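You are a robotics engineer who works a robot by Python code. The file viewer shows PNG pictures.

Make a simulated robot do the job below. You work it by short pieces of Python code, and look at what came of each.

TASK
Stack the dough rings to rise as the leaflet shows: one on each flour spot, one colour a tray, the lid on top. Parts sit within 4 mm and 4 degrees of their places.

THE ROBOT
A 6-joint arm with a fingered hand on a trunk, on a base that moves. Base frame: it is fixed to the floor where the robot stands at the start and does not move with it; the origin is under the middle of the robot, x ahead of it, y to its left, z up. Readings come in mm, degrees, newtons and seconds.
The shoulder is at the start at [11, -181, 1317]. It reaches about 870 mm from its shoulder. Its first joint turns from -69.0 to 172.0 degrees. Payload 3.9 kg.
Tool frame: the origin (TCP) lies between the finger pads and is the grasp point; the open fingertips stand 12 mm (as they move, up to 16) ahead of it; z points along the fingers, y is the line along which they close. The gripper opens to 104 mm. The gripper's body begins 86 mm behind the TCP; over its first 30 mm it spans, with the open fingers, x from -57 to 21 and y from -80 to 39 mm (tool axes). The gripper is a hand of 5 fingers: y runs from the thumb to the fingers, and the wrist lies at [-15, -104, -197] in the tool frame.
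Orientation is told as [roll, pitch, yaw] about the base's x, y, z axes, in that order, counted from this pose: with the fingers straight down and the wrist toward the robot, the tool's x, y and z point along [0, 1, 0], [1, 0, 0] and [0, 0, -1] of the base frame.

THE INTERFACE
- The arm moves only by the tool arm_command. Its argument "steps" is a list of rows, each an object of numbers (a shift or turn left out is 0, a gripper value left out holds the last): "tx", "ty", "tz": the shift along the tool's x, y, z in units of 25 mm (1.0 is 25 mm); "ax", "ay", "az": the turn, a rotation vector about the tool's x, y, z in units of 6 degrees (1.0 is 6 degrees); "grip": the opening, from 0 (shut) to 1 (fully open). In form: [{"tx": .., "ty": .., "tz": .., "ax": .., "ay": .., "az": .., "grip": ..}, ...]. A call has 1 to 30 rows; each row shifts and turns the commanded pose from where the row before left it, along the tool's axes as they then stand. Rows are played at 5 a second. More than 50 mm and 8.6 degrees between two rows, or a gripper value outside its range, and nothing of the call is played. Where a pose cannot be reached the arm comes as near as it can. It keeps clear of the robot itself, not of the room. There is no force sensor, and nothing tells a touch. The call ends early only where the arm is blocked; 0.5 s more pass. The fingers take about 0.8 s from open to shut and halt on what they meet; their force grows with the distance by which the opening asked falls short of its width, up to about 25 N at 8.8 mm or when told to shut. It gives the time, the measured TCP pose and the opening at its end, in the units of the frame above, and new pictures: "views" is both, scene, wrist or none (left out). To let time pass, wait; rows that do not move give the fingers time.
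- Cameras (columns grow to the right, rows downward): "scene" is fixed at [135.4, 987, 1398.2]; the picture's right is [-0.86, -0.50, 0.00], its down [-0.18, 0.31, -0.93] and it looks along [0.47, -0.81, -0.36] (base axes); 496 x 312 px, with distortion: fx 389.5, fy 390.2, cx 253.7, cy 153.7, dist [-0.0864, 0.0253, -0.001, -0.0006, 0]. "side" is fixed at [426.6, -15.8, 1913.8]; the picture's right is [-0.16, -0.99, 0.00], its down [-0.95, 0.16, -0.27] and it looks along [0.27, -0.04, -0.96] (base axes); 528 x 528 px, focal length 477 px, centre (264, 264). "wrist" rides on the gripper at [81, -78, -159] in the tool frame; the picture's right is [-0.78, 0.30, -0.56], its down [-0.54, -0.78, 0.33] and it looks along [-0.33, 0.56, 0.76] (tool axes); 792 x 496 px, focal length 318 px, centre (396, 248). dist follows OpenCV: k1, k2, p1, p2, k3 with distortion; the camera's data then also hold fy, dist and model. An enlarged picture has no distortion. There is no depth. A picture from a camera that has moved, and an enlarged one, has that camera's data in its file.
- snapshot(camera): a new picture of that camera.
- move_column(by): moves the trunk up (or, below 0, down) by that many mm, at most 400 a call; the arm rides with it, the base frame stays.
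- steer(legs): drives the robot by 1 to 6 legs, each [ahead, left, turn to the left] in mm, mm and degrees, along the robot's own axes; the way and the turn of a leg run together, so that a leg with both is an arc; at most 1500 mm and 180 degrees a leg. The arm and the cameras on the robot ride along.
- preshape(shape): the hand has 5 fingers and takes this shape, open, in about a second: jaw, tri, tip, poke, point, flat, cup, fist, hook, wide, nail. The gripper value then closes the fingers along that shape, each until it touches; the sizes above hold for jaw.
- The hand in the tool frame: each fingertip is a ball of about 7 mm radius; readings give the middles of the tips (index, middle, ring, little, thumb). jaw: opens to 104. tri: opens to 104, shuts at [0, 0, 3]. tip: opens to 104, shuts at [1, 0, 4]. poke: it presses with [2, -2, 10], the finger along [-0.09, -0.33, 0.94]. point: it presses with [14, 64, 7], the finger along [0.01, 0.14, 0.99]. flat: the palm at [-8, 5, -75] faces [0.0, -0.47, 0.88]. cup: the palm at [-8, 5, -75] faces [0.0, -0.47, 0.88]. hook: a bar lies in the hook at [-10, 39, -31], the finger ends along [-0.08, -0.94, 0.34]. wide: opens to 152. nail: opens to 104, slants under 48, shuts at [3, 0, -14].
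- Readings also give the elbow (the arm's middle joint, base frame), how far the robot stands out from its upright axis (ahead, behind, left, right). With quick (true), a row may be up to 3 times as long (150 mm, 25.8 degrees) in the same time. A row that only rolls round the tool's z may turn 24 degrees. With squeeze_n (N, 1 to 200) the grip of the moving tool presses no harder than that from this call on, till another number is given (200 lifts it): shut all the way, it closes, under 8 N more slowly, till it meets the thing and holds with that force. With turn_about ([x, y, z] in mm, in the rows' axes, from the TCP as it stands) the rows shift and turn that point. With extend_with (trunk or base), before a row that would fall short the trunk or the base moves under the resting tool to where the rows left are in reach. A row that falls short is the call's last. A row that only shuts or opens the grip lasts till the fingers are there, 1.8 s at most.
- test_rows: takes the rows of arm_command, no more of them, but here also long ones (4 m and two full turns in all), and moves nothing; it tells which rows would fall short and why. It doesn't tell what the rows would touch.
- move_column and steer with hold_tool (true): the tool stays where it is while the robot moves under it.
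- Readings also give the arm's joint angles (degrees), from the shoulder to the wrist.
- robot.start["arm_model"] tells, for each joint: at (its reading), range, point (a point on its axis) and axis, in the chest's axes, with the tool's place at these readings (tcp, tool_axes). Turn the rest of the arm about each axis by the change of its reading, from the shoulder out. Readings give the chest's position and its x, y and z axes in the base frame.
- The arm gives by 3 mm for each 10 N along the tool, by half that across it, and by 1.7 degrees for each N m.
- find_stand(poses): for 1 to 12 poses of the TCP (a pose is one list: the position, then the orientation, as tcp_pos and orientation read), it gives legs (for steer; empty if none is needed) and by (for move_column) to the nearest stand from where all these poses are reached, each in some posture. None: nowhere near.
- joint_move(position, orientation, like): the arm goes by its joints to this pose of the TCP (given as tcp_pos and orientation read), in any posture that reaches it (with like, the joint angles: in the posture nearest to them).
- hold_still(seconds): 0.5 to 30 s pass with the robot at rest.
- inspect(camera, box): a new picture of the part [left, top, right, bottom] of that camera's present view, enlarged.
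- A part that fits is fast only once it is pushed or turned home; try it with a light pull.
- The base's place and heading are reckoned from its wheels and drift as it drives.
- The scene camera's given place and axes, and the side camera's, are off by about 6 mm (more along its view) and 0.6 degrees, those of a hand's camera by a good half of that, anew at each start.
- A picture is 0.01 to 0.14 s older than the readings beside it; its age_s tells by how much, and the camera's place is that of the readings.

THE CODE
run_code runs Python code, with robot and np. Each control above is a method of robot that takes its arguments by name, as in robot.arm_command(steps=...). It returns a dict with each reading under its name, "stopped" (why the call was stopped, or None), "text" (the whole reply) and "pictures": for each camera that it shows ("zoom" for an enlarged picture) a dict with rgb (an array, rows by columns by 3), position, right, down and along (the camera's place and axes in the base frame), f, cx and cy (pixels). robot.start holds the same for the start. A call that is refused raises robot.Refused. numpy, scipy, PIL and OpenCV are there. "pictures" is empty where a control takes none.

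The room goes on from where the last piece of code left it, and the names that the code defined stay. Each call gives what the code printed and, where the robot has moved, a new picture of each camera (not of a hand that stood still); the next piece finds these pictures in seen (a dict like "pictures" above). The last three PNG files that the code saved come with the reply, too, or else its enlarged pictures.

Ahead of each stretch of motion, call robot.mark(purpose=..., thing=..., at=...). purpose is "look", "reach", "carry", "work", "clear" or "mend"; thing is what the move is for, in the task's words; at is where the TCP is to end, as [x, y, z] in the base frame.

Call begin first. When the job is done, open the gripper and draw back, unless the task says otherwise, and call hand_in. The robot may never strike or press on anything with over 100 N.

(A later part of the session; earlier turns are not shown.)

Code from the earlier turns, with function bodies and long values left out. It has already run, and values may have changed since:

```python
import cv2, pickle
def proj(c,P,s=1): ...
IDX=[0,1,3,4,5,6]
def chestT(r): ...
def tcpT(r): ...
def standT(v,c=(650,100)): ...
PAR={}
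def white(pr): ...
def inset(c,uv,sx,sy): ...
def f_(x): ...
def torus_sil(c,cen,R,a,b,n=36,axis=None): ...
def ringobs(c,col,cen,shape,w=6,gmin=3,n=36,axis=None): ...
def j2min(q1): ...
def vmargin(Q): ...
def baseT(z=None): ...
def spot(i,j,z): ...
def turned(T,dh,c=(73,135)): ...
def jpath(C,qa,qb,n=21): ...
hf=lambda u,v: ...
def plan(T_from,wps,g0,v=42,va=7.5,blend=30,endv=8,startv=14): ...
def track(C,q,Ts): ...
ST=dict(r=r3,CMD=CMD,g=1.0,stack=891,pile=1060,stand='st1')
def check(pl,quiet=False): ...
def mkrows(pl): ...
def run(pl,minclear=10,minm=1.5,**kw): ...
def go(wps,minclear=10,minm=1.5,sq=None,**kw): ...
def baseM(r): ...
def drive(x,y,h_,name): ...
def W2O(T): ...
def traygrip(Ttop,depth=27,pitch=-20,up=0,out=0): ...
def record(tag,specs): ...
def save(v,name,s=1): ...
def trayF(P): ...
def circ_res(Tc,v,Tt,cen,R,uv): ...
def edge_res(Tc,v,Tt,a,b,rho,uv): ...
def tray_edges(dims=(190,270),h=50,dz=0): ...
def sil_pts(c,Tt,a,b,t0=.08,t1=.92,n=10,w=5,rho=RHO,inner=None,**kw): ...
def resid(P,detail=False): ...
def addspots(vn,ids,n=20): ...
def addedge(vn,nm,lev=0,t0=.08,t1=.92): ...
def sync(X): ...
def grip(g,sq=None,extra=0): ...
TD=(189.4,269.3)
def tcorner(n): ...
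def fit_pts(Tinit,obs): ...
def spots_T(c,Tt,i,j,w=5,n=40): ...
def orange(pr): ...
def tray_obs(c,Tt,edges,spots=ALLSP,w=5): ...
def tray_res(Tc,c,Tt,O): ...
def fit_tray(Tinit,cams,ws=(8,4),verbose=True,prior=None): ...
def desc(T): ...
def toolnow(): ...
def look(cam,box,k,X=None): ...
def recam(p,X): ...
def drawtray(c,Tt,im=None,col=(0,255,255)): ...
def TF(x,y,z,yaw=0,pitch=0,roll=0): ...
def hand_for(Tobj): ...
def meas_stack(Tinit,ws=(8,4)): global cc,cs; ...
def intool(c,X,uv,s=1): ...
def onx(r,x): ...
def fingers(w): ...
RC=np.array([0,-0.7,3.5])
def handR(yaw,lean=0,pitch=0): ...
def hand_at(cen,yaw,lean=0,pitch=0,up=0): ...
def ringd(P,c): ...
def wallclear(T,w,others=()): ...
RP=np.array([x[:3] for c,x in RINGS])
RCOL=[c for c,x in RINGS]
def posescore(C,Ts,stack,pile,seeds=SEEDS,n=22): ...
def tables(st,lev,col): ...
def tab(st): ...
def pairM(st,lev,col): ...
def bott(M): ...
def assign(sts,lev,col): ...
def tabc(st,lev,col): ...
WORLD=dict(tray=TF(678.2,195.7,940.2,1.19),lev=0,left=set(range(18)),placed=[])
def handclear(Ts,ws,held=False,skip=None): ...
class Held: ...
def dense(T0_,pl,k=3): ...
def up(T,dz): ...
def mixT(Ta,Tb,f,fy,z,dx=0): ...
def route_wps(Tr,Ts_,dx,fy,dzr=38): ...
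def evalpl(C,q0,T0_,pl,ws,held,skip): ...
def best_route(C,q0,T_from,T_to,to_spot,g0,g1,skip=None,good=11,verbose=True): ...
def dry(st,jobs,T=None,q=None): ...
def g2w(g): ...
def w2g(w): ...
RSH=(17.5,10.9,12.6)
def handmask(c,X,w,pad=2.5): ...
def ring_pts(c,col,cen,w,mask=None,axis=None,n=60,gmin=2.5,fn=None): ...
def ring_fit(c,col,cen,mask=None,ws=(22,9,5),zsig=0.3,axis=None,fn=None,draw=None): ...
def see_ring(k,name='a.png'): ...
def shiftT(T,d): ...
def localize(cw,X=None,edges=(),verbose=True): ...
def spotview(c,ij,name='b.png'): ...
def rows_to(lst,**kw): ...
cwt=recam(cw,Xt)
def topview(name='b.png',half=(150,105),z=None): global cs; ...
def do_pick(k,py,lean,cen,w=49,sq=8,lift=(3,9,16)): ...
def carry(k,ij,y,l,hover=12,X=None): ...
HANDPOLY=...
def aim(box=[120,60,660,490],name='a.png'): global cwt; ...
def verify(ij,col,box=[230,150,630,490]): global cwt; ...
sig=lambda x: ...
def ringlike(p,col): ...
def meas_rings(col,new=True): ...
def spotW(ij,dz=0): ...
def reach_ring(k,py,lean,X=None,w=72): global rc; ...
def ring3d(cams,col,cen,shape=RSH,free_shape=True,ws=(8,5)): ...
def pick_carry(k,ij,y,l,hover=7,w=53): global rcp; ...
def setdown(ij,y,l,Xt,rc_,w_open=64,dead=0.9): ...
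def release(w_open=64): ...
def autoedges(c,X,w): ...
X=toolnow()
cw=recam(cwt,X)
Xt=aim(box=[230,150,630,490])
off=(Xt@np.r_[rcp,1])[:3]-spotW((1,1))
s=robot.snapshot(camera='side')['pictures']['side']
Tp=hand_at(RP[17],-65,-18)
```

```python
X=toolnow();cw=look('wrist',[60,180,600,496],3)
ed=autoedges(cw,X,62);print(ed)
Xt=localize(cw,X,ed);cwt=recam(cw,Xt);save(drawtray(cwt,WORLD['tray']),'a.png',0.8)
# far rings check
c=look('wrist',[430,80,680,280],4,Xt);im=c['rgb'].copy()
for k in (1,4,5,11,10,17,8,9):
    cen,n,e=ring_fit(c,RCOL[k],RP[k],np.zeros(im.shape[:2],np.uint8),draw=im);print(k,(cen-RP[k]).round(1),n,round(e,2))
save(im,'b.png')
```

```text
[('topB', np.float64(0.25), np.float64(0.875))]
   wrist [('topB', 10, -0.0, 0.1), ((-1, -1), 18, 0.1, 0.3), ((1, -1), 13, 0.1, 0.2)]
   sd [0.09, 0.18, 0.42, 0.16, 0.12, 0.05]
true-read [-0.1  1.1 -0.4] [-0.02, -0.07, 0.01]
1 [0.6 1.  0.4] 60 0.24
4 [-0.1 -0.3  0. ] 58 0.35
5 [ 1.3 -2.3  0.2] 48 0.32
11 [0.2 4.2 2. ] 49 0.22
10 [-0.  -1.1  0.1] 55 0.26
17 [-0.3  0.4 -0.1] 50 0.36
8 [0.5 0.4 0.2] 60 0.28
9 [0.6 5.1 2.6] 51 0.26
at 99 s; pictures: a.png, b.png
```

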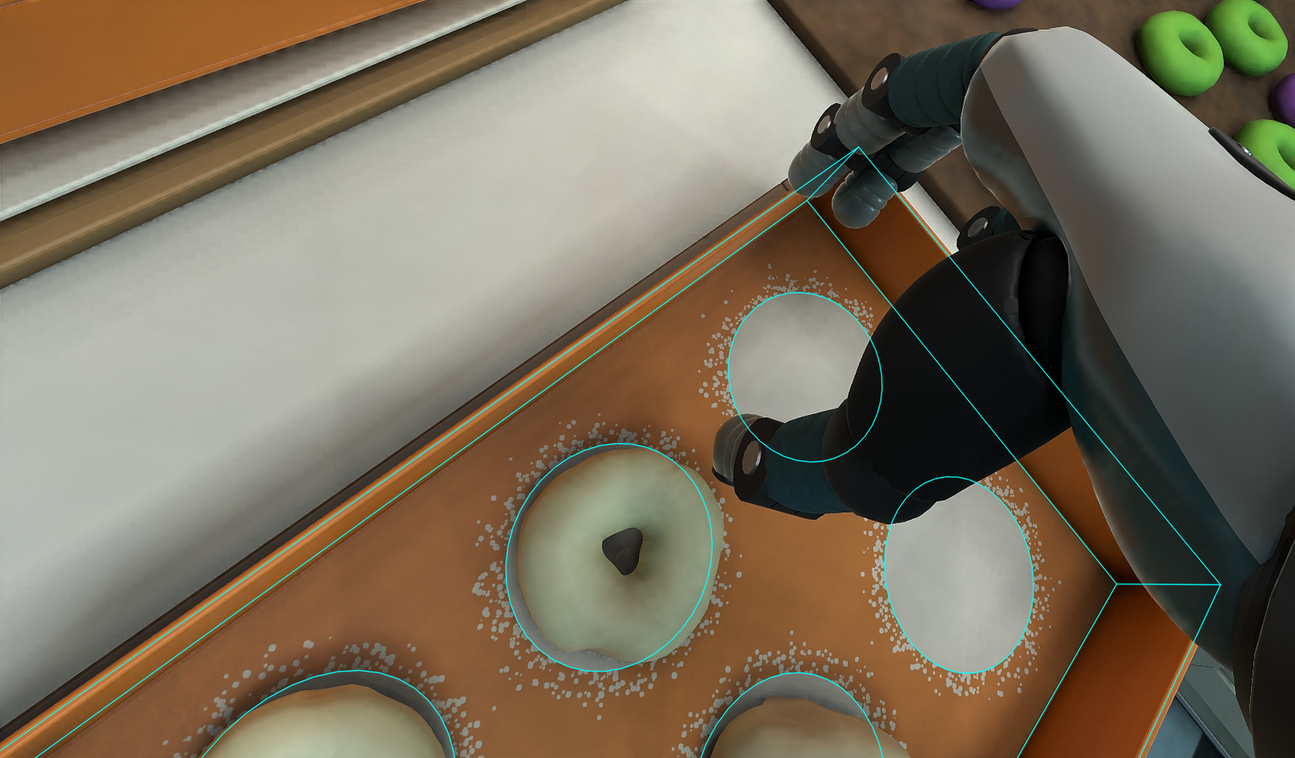

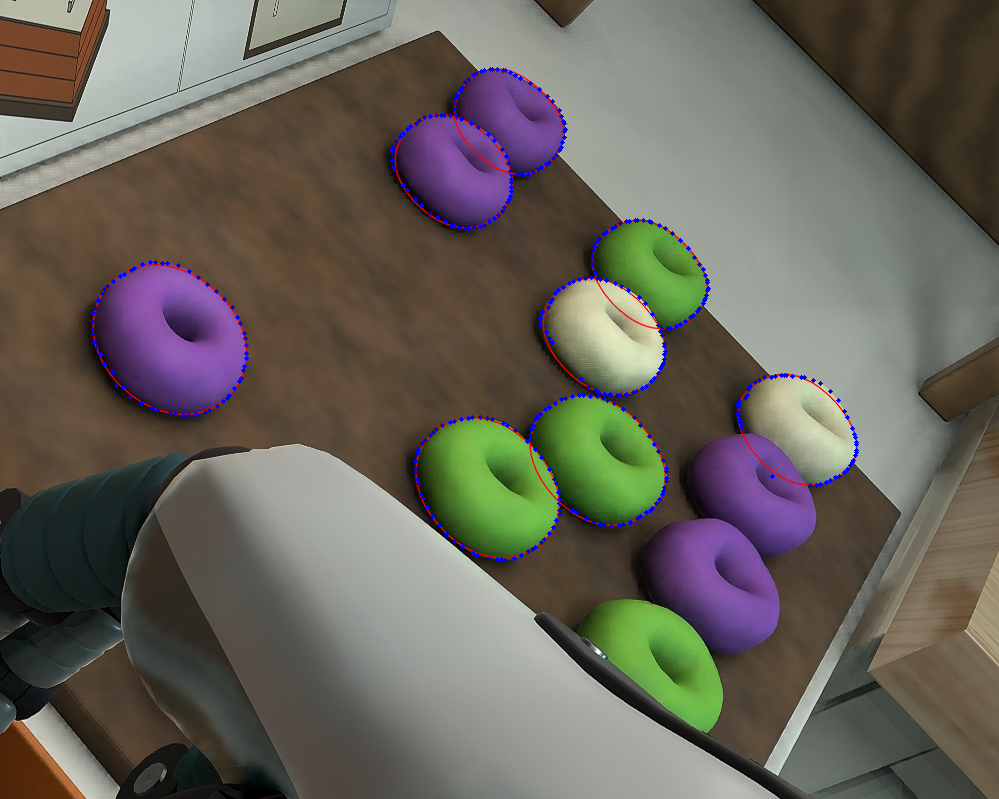

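```python
PAR['st4'][1]+=0.9
C=standT(PAR['st4'])@chestT(ST['r'])
for py in (-55,-65,-75):
    s,q=posescore(C,[hand_at(RP[17],py,-18)],941,1010);print(py,s,q[0][IDX].round(),handclear([hand_at(RP[17],py,-18)],[72],False,17))
sv=dry((85.5,85.3,31.2,35),[(17,-65,(1,-1),54,-18),(10,-45,(-1,-1),42,0)],toolnow(),np.array(ST['r']['joint angles']))
WORLD['left'],WORLD['placed']=sv
```

```text
-55 [23.1] [-10.  58.  61.  22. -67.  72.] [11.]
-65 [20.7] [ -0.  55.  53.  18. -72.  73.] [6.]
-75 [14.4] [ 12.  51.  41.  12. -76.  74.] [2.7]
17 (1, -1) pick score [21.] finger clear [ 6.  10.3]
  route 11.1 (30, np.float64(0.47), {'m': 11, 'sg': 38, 'c': 65, 'hc': np.float64(15.7), 'dq': 7, 'n': 17})
  route 16.7 (0, np.float64(0.81), {'m': 18, 'sg': 35, 'c': 36, 'hc': np.float64(9.2), 'dq': 10, 'n': 20})
10 (-1, -1) pick score [29.] finger clear [ 7.3 10.4]
  route 8.3 (0, np.float64(0.78), {'m': 18, 'sg': 50, 'c': 41, 'hc': np.float64(3.8), 'dq': 11, 'n': 17})
  route 15.0 (0, np.float64(0.79), {'m': 15, 'sg': 36, 'c': 36, 'hc': np.float64(8.8), 'dq': 11, 'n': 17})
at 99 s; pictures: none, as the robot has not moved
```

```python
cen=reach_ring(17,-55,-18)
meas_rings('W')
```

```text
route 11.1 (0, np.float64(0.47), {'m': 11, 'sg': 33, 'c': 44, 'hc': np.float64(11.2), 'dq': 7, 'n': 18})
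rows 18 ikerr 0.0 margin 11.0 sig 33.0 clear (44, 'rings', 6) dq 7.0 qend [-10.  58.  61.  22. -67.  72.]
None t 102.9 tcp [646.8, -465.9, 886.0] [-17.9, -0.1, -54.8] w 70.0 q [-13.3, 59.3, 0.0, 64.1, 22.7, -67.5, 74.6] base [83.9, 85.0, 31.4] chest [60.0, 63.3, 1350.6]
cmd-meas [0.7 1.2 1.6] [0.1, -0.1, -0.02]
[[7.2, 41.7, 3.8], [-7.6, 41.3, 3.8], [-25.7, -7.0, -55.2], [-37.5, -7.7, -62.1], [0.1, -43.0, 2.8]]
ring 17 seen-known [-0.3 -0.3 -0.5] 37 0.26
ring in tool [ 0.6 -1.3  2.6]
(-1, 0) off x -0.7 y 1.2  |1.4|  (to base 1.2)  size 42.5 x 64.1
(1, 0) off x -1.4 y -1.3  |1.9|  (to base 2.6)  size 55.4 x 61.6
(-1, 1) off x -1.7 y -1.6  |2.3|  (to base 1.9)  size 57.0 x 59.1
(1, 1) off x -0.4 y -0.3  |0.5|  (to base 1.3)  size 56.9 x 60.8
at 103 s; pictures: scene, wrist, side, a.png, b.png
```

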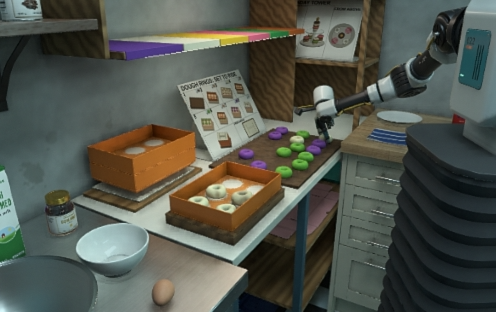

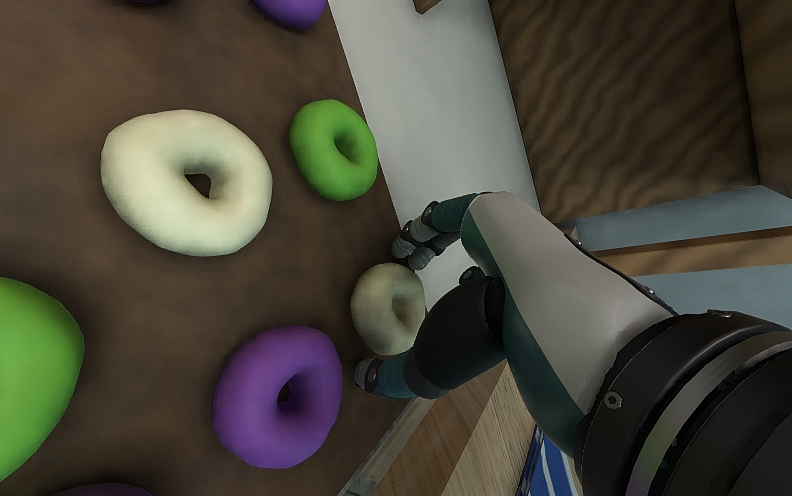

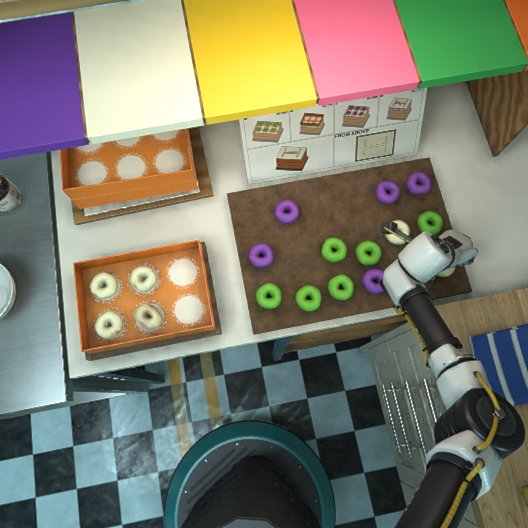

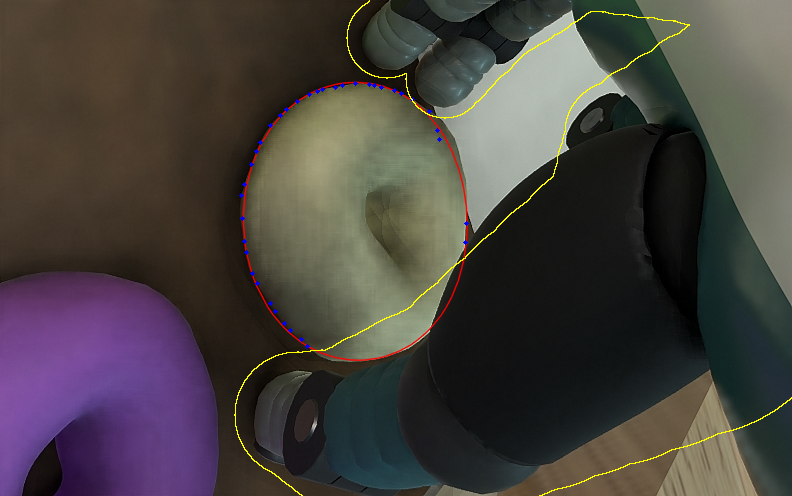

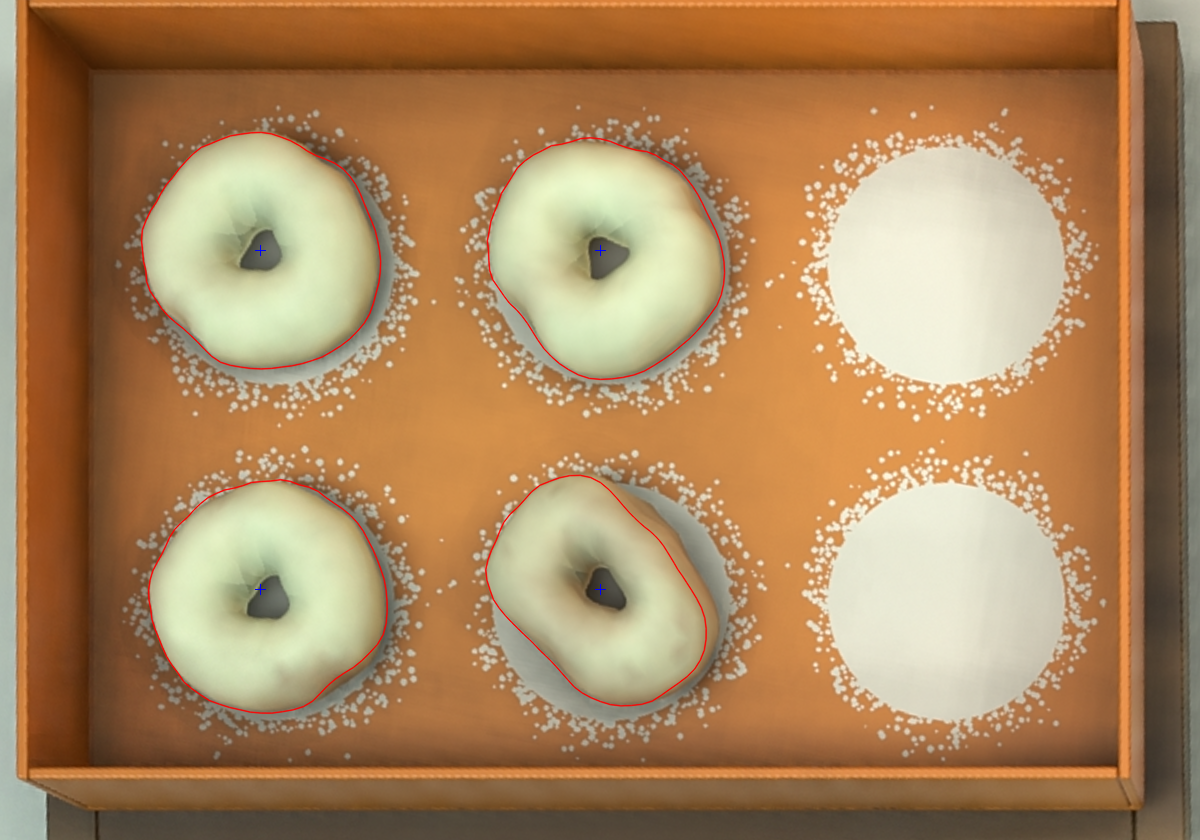

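```python
Xt=pick_carry(17,(1,-1),54,-18)
```

```text
route 12.8 (0, np.float64(0.49), {'m': 17, 'sg': 29, 'c': 30, 'hc': np.float64(8.6), 'dq': 8, 'n': 23})
rows 27 ikerr 0.0 margin 17.0 sig 29.0 clear (30, 'stack', 6) dq 8.0 qend [ 19.   9.  87.  10. -66. -29.]
None t 109.3 tcp [721.2, 114.4, 918.7] [-17.8, 0.1, 54.0] w 44.9 q [19.4, 9.2, 0.0, 87.4, 9.5, -66.3, -29.0] base [83.9, 85.0, 31.4] chest [60.5, 66.2, 1350.7]
cmd-meas [ 0.1 -1.6 -1.8] [-0.15, -0.2, -0.15]
[[9.1, 31.4, 4.2], [-9.1, 30.9, 4.2], [-24.9, -7.0, -58.1], [-35.5, -7.4, -62.6], [0.3, -29.2, 2.8]]
   wrist [('topB', 10, 0.0, 0.2), ('topR', 10, -0.2, 0.2), ((-1, -1), 23, 0.5, 0.7), ((1, -1), 7, 0.6, 0.8)]
   sd [0.23, 0.12, 0.16, 0.09, 0.11, 0.12]
true-read [ 0.5 -0.6 -0.4] [-0.01, 0.04, 0.09]
ring-spot [0.4 1.  8.4]
at 110 s; pictures: scene, wrist, side, a.png
```

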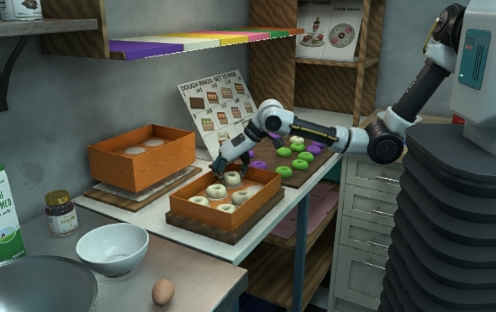

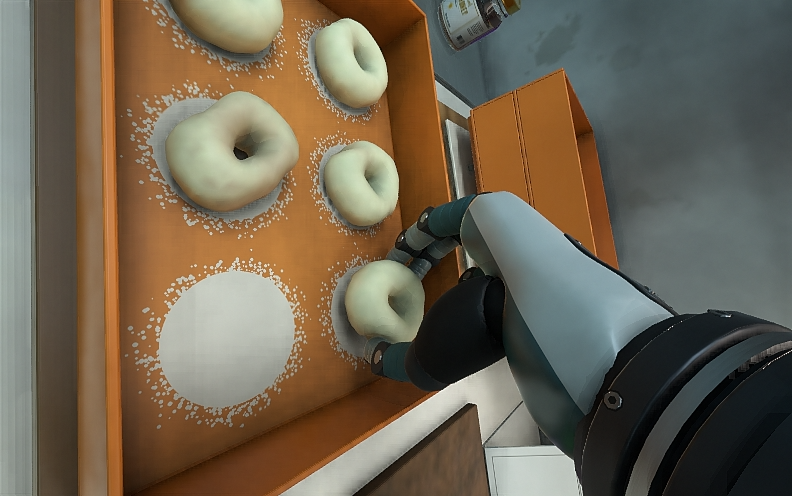

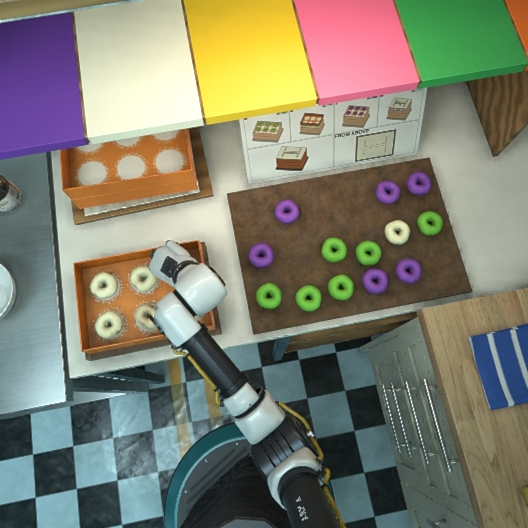

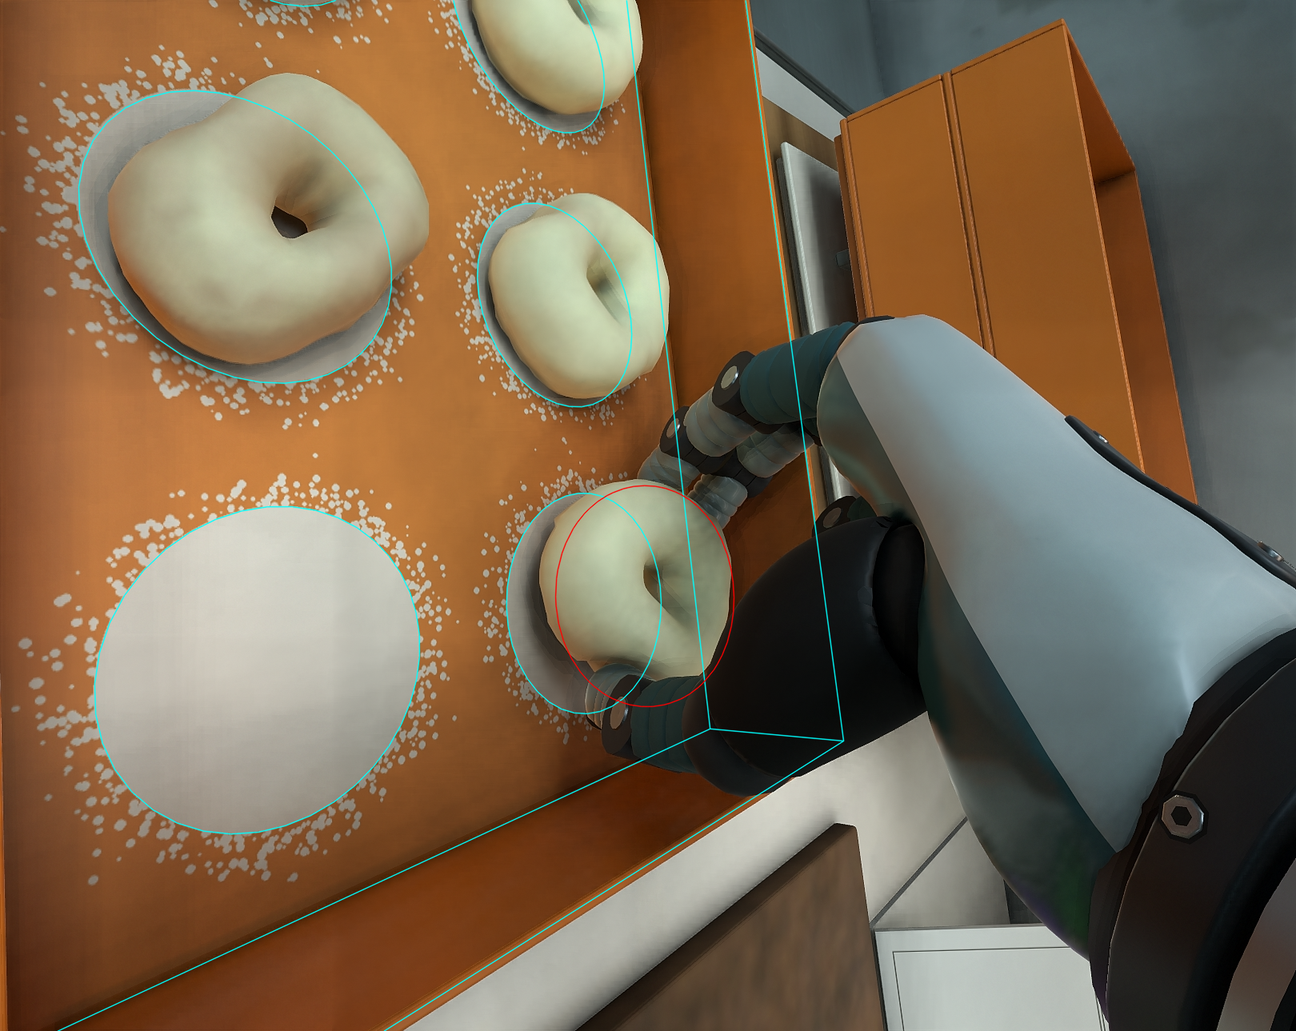

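```python
print(RC,rcp)
Tt=setdown((1,-1),54,-18,Xt,rcp)
Xt=aim(box=[230,150,630,490]);off=(Xt@np.r_[rcp,1])[:3]-spotW((1,-1));print('ring-spot',off)
im=cwt['rgb'].copy();cen,n,e=ring_fit(cwt,'W',spotW((1,-1)),handmask(cwt,Xt,45,1.5),ws=(14,8,5),fn='rgb',draw=im);print('fit',(cen-spotW((1,-1))).round(1),n,e);save(im,'b.png',0.8)
```

```text
[ 0.  -0.7  3.5] [ 0.4 -0.8  2.6]
None t 110.3 tcp [721.3, 113.6, 909.8] [-17.8, 0.1, 54.0] w 44.9 q [19.0, 9.1, 0.0, 86.4, 9.5, -65.0, -29.1] base [83.9, 85.0, 31.4] chest [60.4, 66.2, 1350.7]
[[9.1, 31.4, 4.2], [-9.1, 30.9, 4.2], [-24.9, -7.0, -58.1], [-35.5, -7.4, -62.6], [0.3, -29.2, 2.8]]
   wrist [('topR', 10, 0.0, 0.1), ((-1, -1), 10, 0.3, 0.4), ((1, -1), 7, 1.0, 1.3)]
   sd [0.45, 0.3, 0.35, 0.18, 0.16, 0.14]
true-read [-0.1 -0.4 -0.3] [-0.05, 0.08, 0.08]
ring-spot [-0.1  0.4 -0.4]
fit [-3.2  2.7  0.1] 23 0.52358359258035
at 110 s; pictures: scene, wrist, side, a.png, b.png
```

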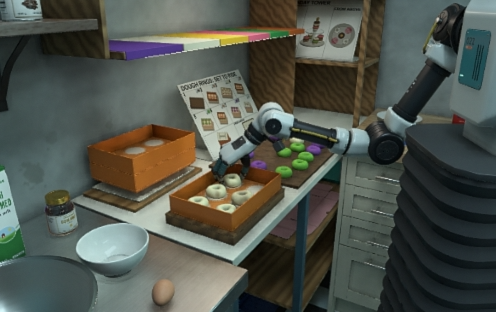

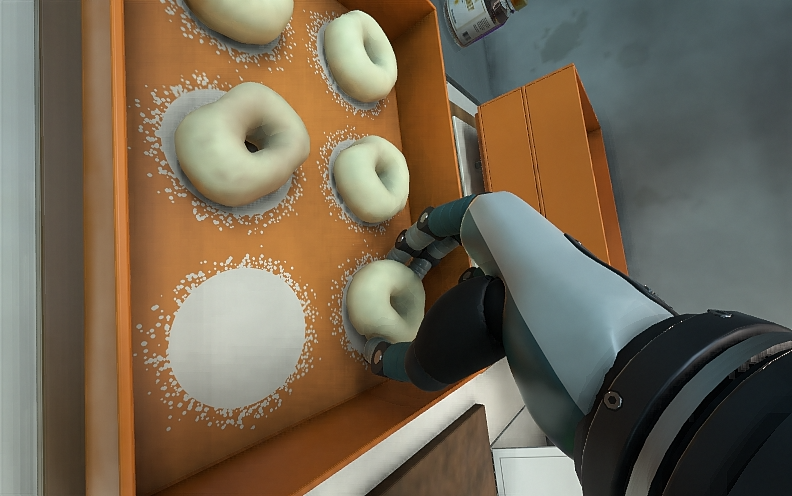

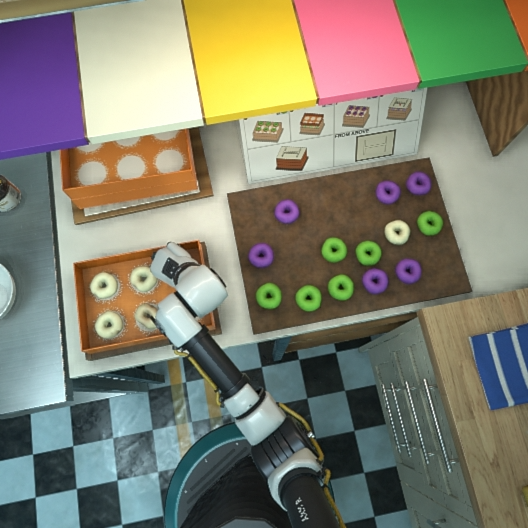

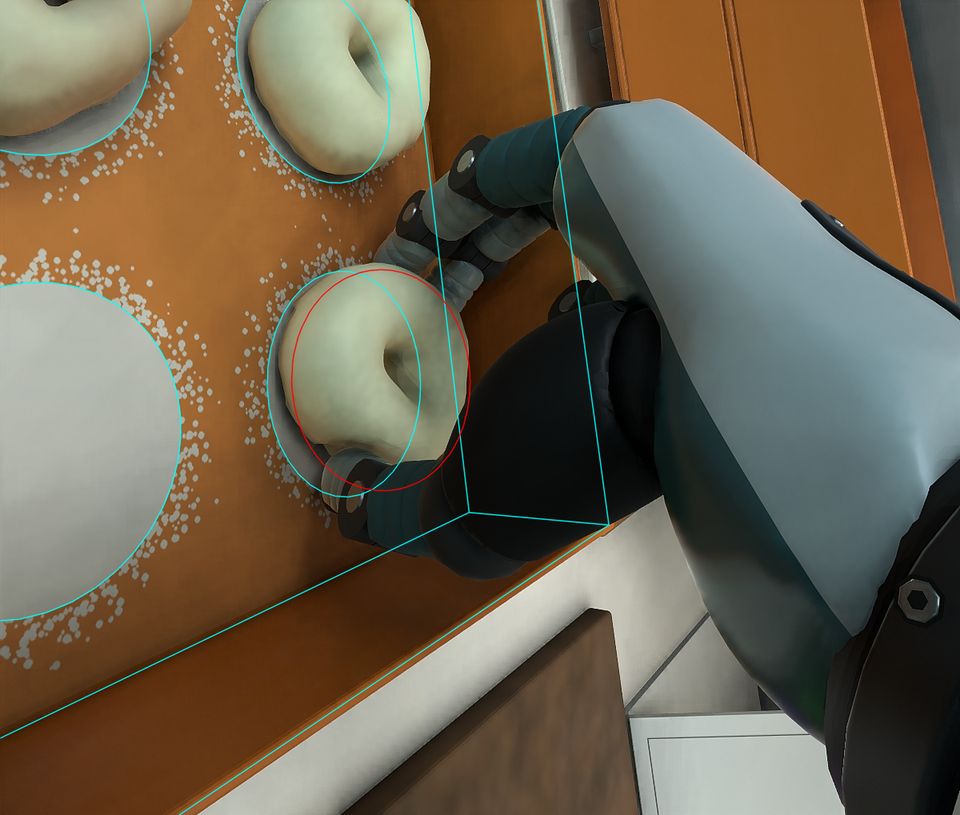

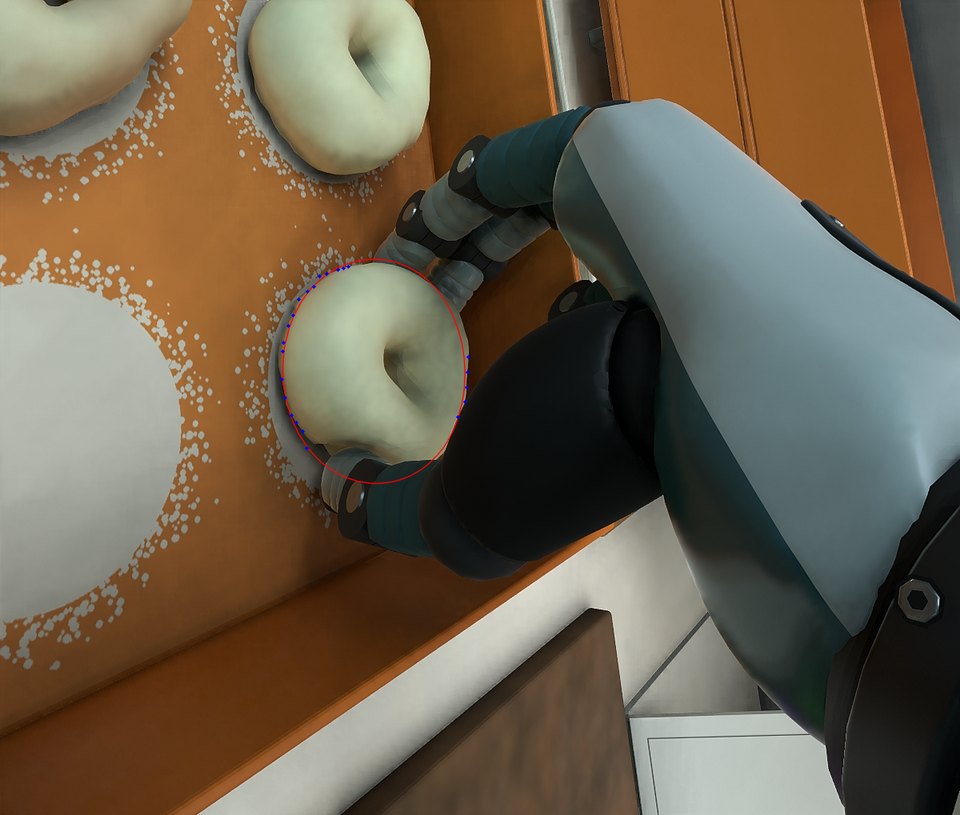

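```python
cc=look('scene',[200,155,270,205],10);im=drawtray(cc,WORLD['tray'])
for ij in [(1,-1),(1,0)]:
    cv2.polylines(im,[(torus_sil(cc,spotW(ij),*RSH,n=60)[0]*16-8).astype(np.int32)],True,(255,0,0),1,cv2.LINE_AA,4)
save(im,'a.png',1.3);topview()
```

```text
at 110 s; pictures: a.png, b.png
```

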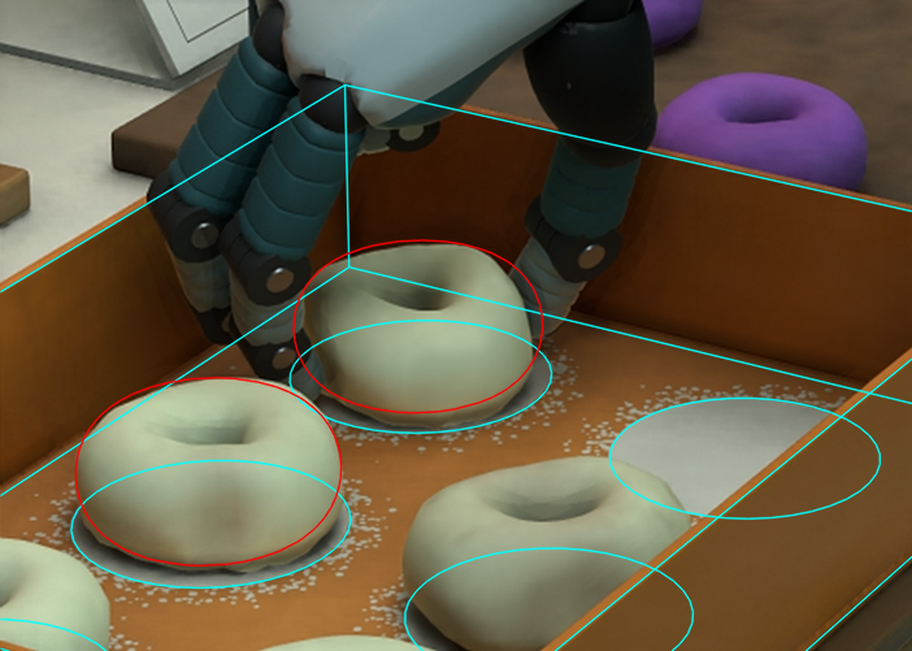

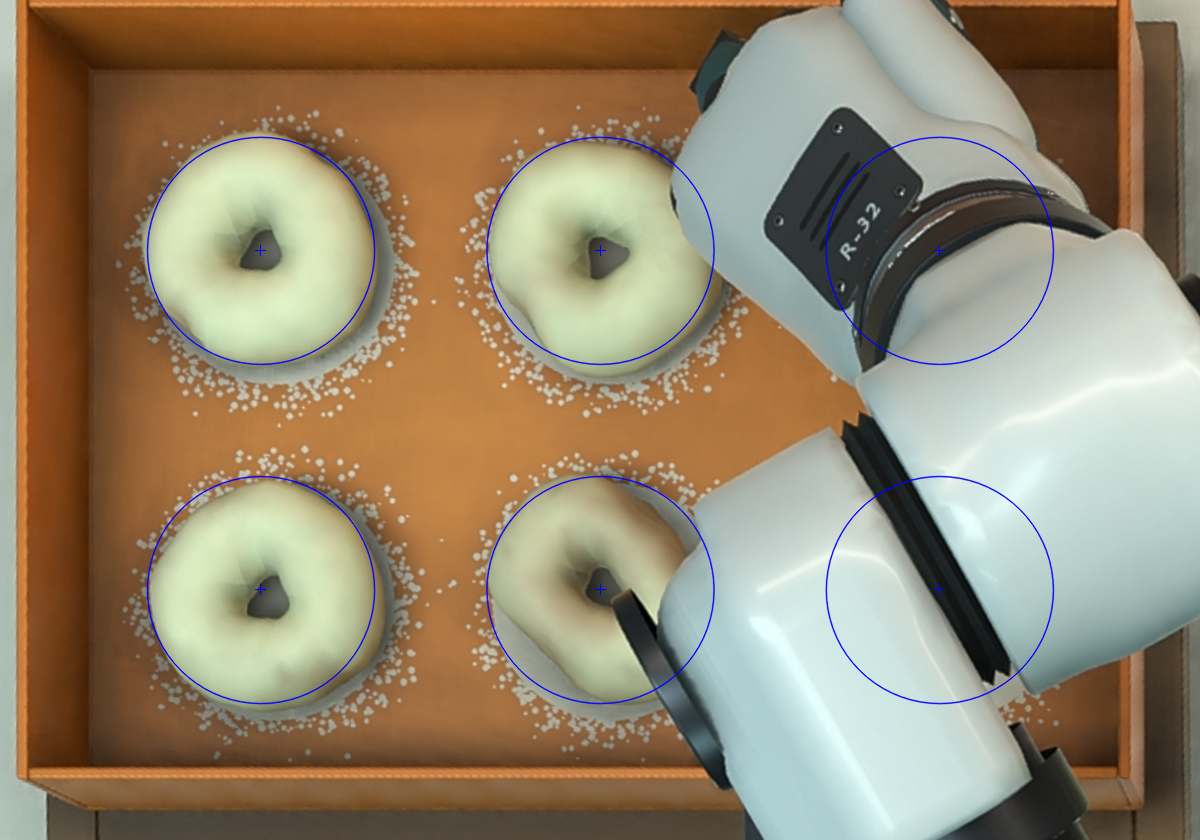

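```python
robot.mark(purpose='clear',thing='white dough ring',at=[float(a) for a in Xt[:3,3]])
release();Xt=verify((1,-1),'W')
```

```text
None t 111.7 tcp [721.7, 112.4, 910.7] [-17.8, 0.0, 54.0] w 61.8 q [19.0, 9.1, 0.0, 86.4, 9.5, -65.0, -29.1] base [83.9, 85.0, 31.4] chest [60.3, 66.3, 1350.7]
[[8.7, 37.8, 3.9], [-8.2, 37.7, 3.7], [-24.9, -7.3, -55.6], [-36.0, -7.3, -62.4], [-1.1, -39.0, 3.0]]
true-read [-0.2  0.8 -0.9] [-0.03, 0.09, 0.03]
ring-spot [-2.6  3.3 -0.1] 29 0.37 ring in tool [ 4.3 -0.1  1.4]
at 112 s; pictures: scene, wrist, side, b.png, a.png
```

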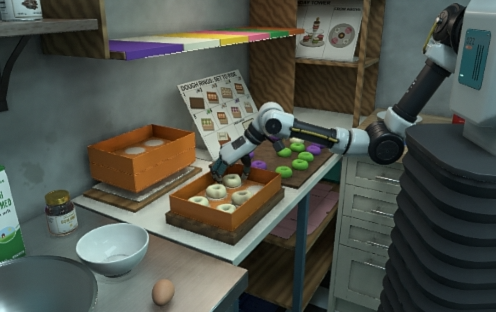

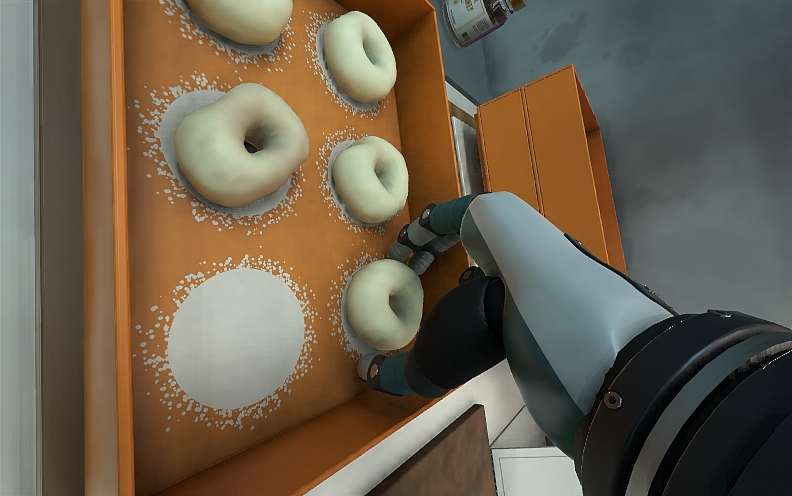

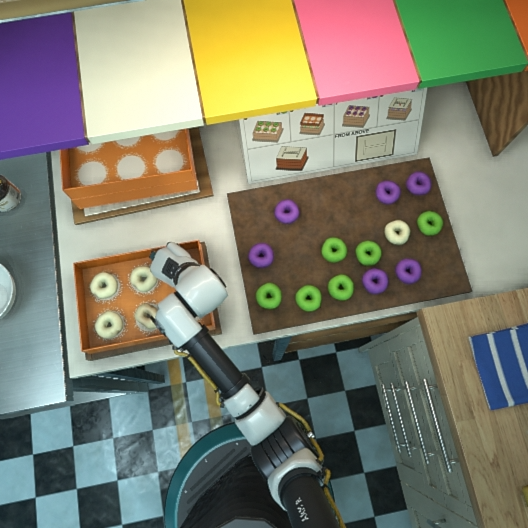

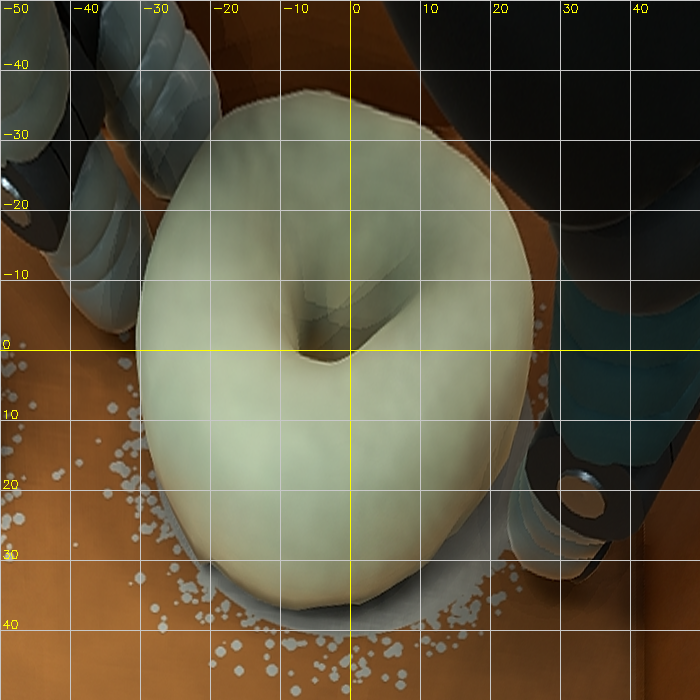

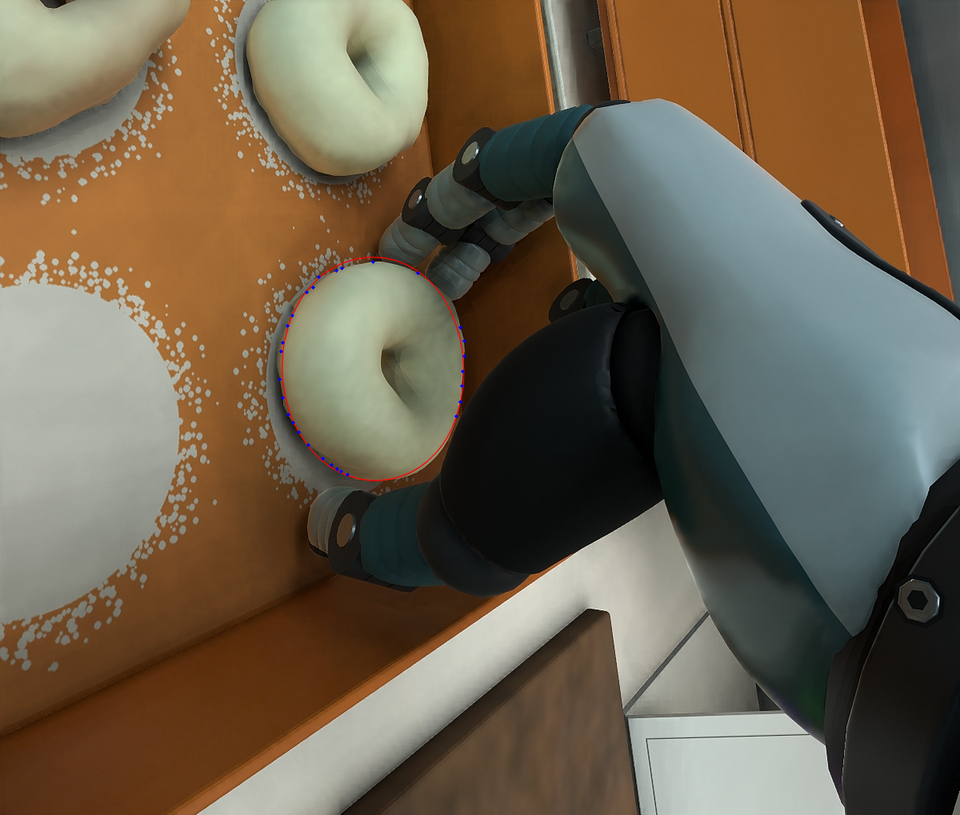

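```python
print(RSH)
cw=look('wrist',[230,60,630,400],3);c2=recam(cw,Xt);im=c2['rgb'].copy()
for ij in [(1,0),(1,-1)]:
    cen,n,e=ring_fit(c2,'W',spotW(ij),handmask(c2,Xt,64,1.5),ws=(14,8,5),fn='rgb',draw=im);print(ij,(cen-spotW(ij)).round(1),n,round(e,2))
save(im,'b.png',0.8)
cc=look('scene',[200,155,270,205],10);im=cc['rgb'].copy()
for ij in [(1,-1),(1,0)]:
    cv2.polylines(im,[(torus_sil(cc,spotW(ij),*RSH,n=60)[0]*16-8).astype(np.int32)],True,(255,0,0),1,cv2.LINE_AA,4)
cv2.polylines(im,[(torus_sil(cc,spotW((1,-1))+[-2.6,3.3,0],*RSH,n=60)[0]*16-8).astype(np.int32)],True,(0,0,255),1,cv2.LINE_AA,4)
save(im,'a.png',1.6)
```

```text
(17.5, 10.9, 12.6)
(1, 0) [-3.5 -2.4  0.1] 47 0.3
(1, -1) [-2.6  3.3 -0.1] 29 0.33
at 112 s; pictures: b.png, a.png
```

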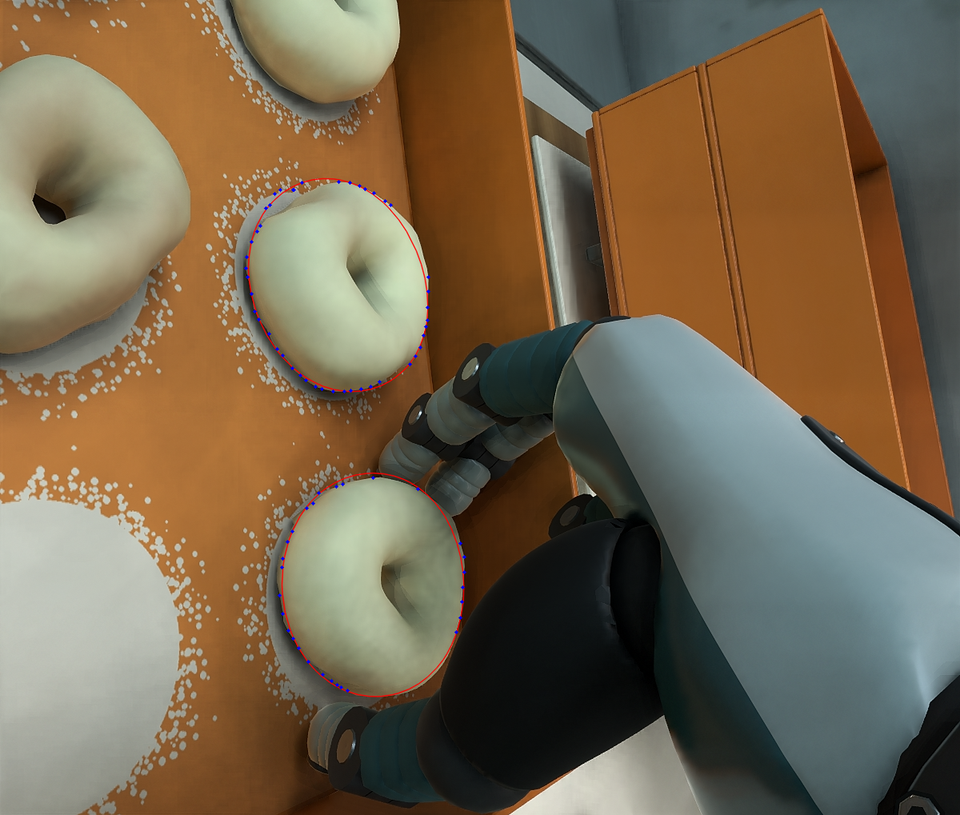

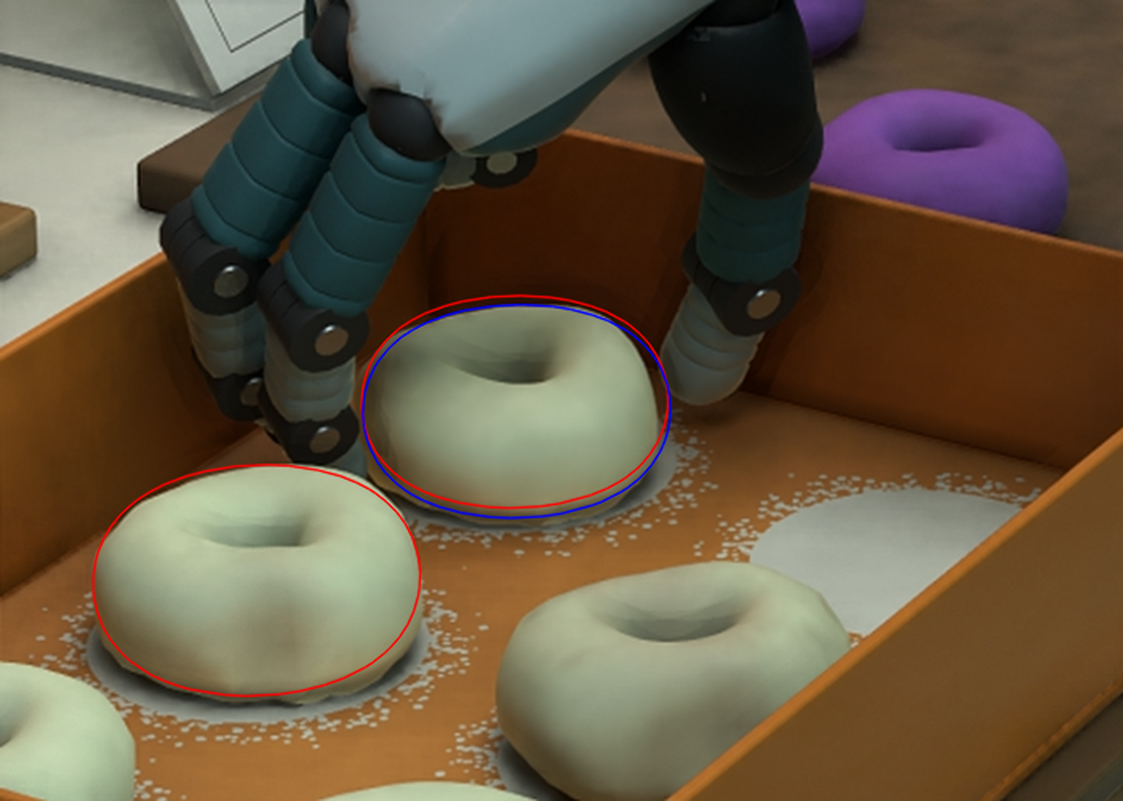

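```python
d=np.array([1.3,-3.3,0]);Tn=shiftT(Xt,d)
robot.mark(purpose='mend',thing='white dough ring, centre it on its flour spot',at=[float(a) for a in Tn[:3,3]])
sync(Xt)
rows_to([(Xt,54),(Xt,54),(Xt,54),(up(shiftT(Xt,d*0.3),2.5),54),(up(Tn,2.5),54),(Tn,54),(Tn,54)],squeeze_n=8)
Xt=aim(box=[230,150,630,490])
im=cwt['rgb'].copy();cen,n,e=ring_fit(cwt,'W',spotW((1,-1)),handmask(cwt,Xt,45,1.5),ws=(14,8,5),fn='rgb',draw=im);print('fit',(cen-spotW((1,-1))).round(1),n,e);save(im,'b.png',0.8)
cc=look('scene',[200,155,270,205],10);im=cc['rgb'].copy()
for ij in [(1,-1),(1,0)]:
    cv2.polylines(im,[(torus_sil(cc,spotW(ij),*RSH,n=60)[0]*16-8).astype(np.int32)],True,(255,0,0),1,cv2.LINE_AA,4)
save(im,'c.png',1.6)
```

```text
None t 113.9 tcp [722.5, 109.9, 911.5] [-17.7, 0.0, 54.1] w 52.9 q [18.9, 9.8, 0.0, 86.6, 10.2, -65.0, -29.1] base [83.9, 85.0, 31.4] chest [60.3, 66.2, 1350.7]
[[7.8, 34.0, 4.4], [-9.1, 32.5, 4.3], [-24.7, -6.6, -55.0], [-36.5, -7.9, -60.3], [-0.2, -34.7, 2.9]]
   wrist [('topR', 10, -0.0, 0.1), ((-1, -1), 9, 0.2, 0.2), ((1, -1), 8, -0.2, 1.3)]
   sd [0.37, 0.23, 0.31, 0.18, 0.16, 0.12]
true-read [ 0.3 -0.7 -1.3] [-0.06, 0.03, 0.0]
fit [-3.8 -0.9 -0. ] 26 0.2601191505767578
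at 114 s; pictures: scene, wrist, side, a.png, b.png, c.png
```

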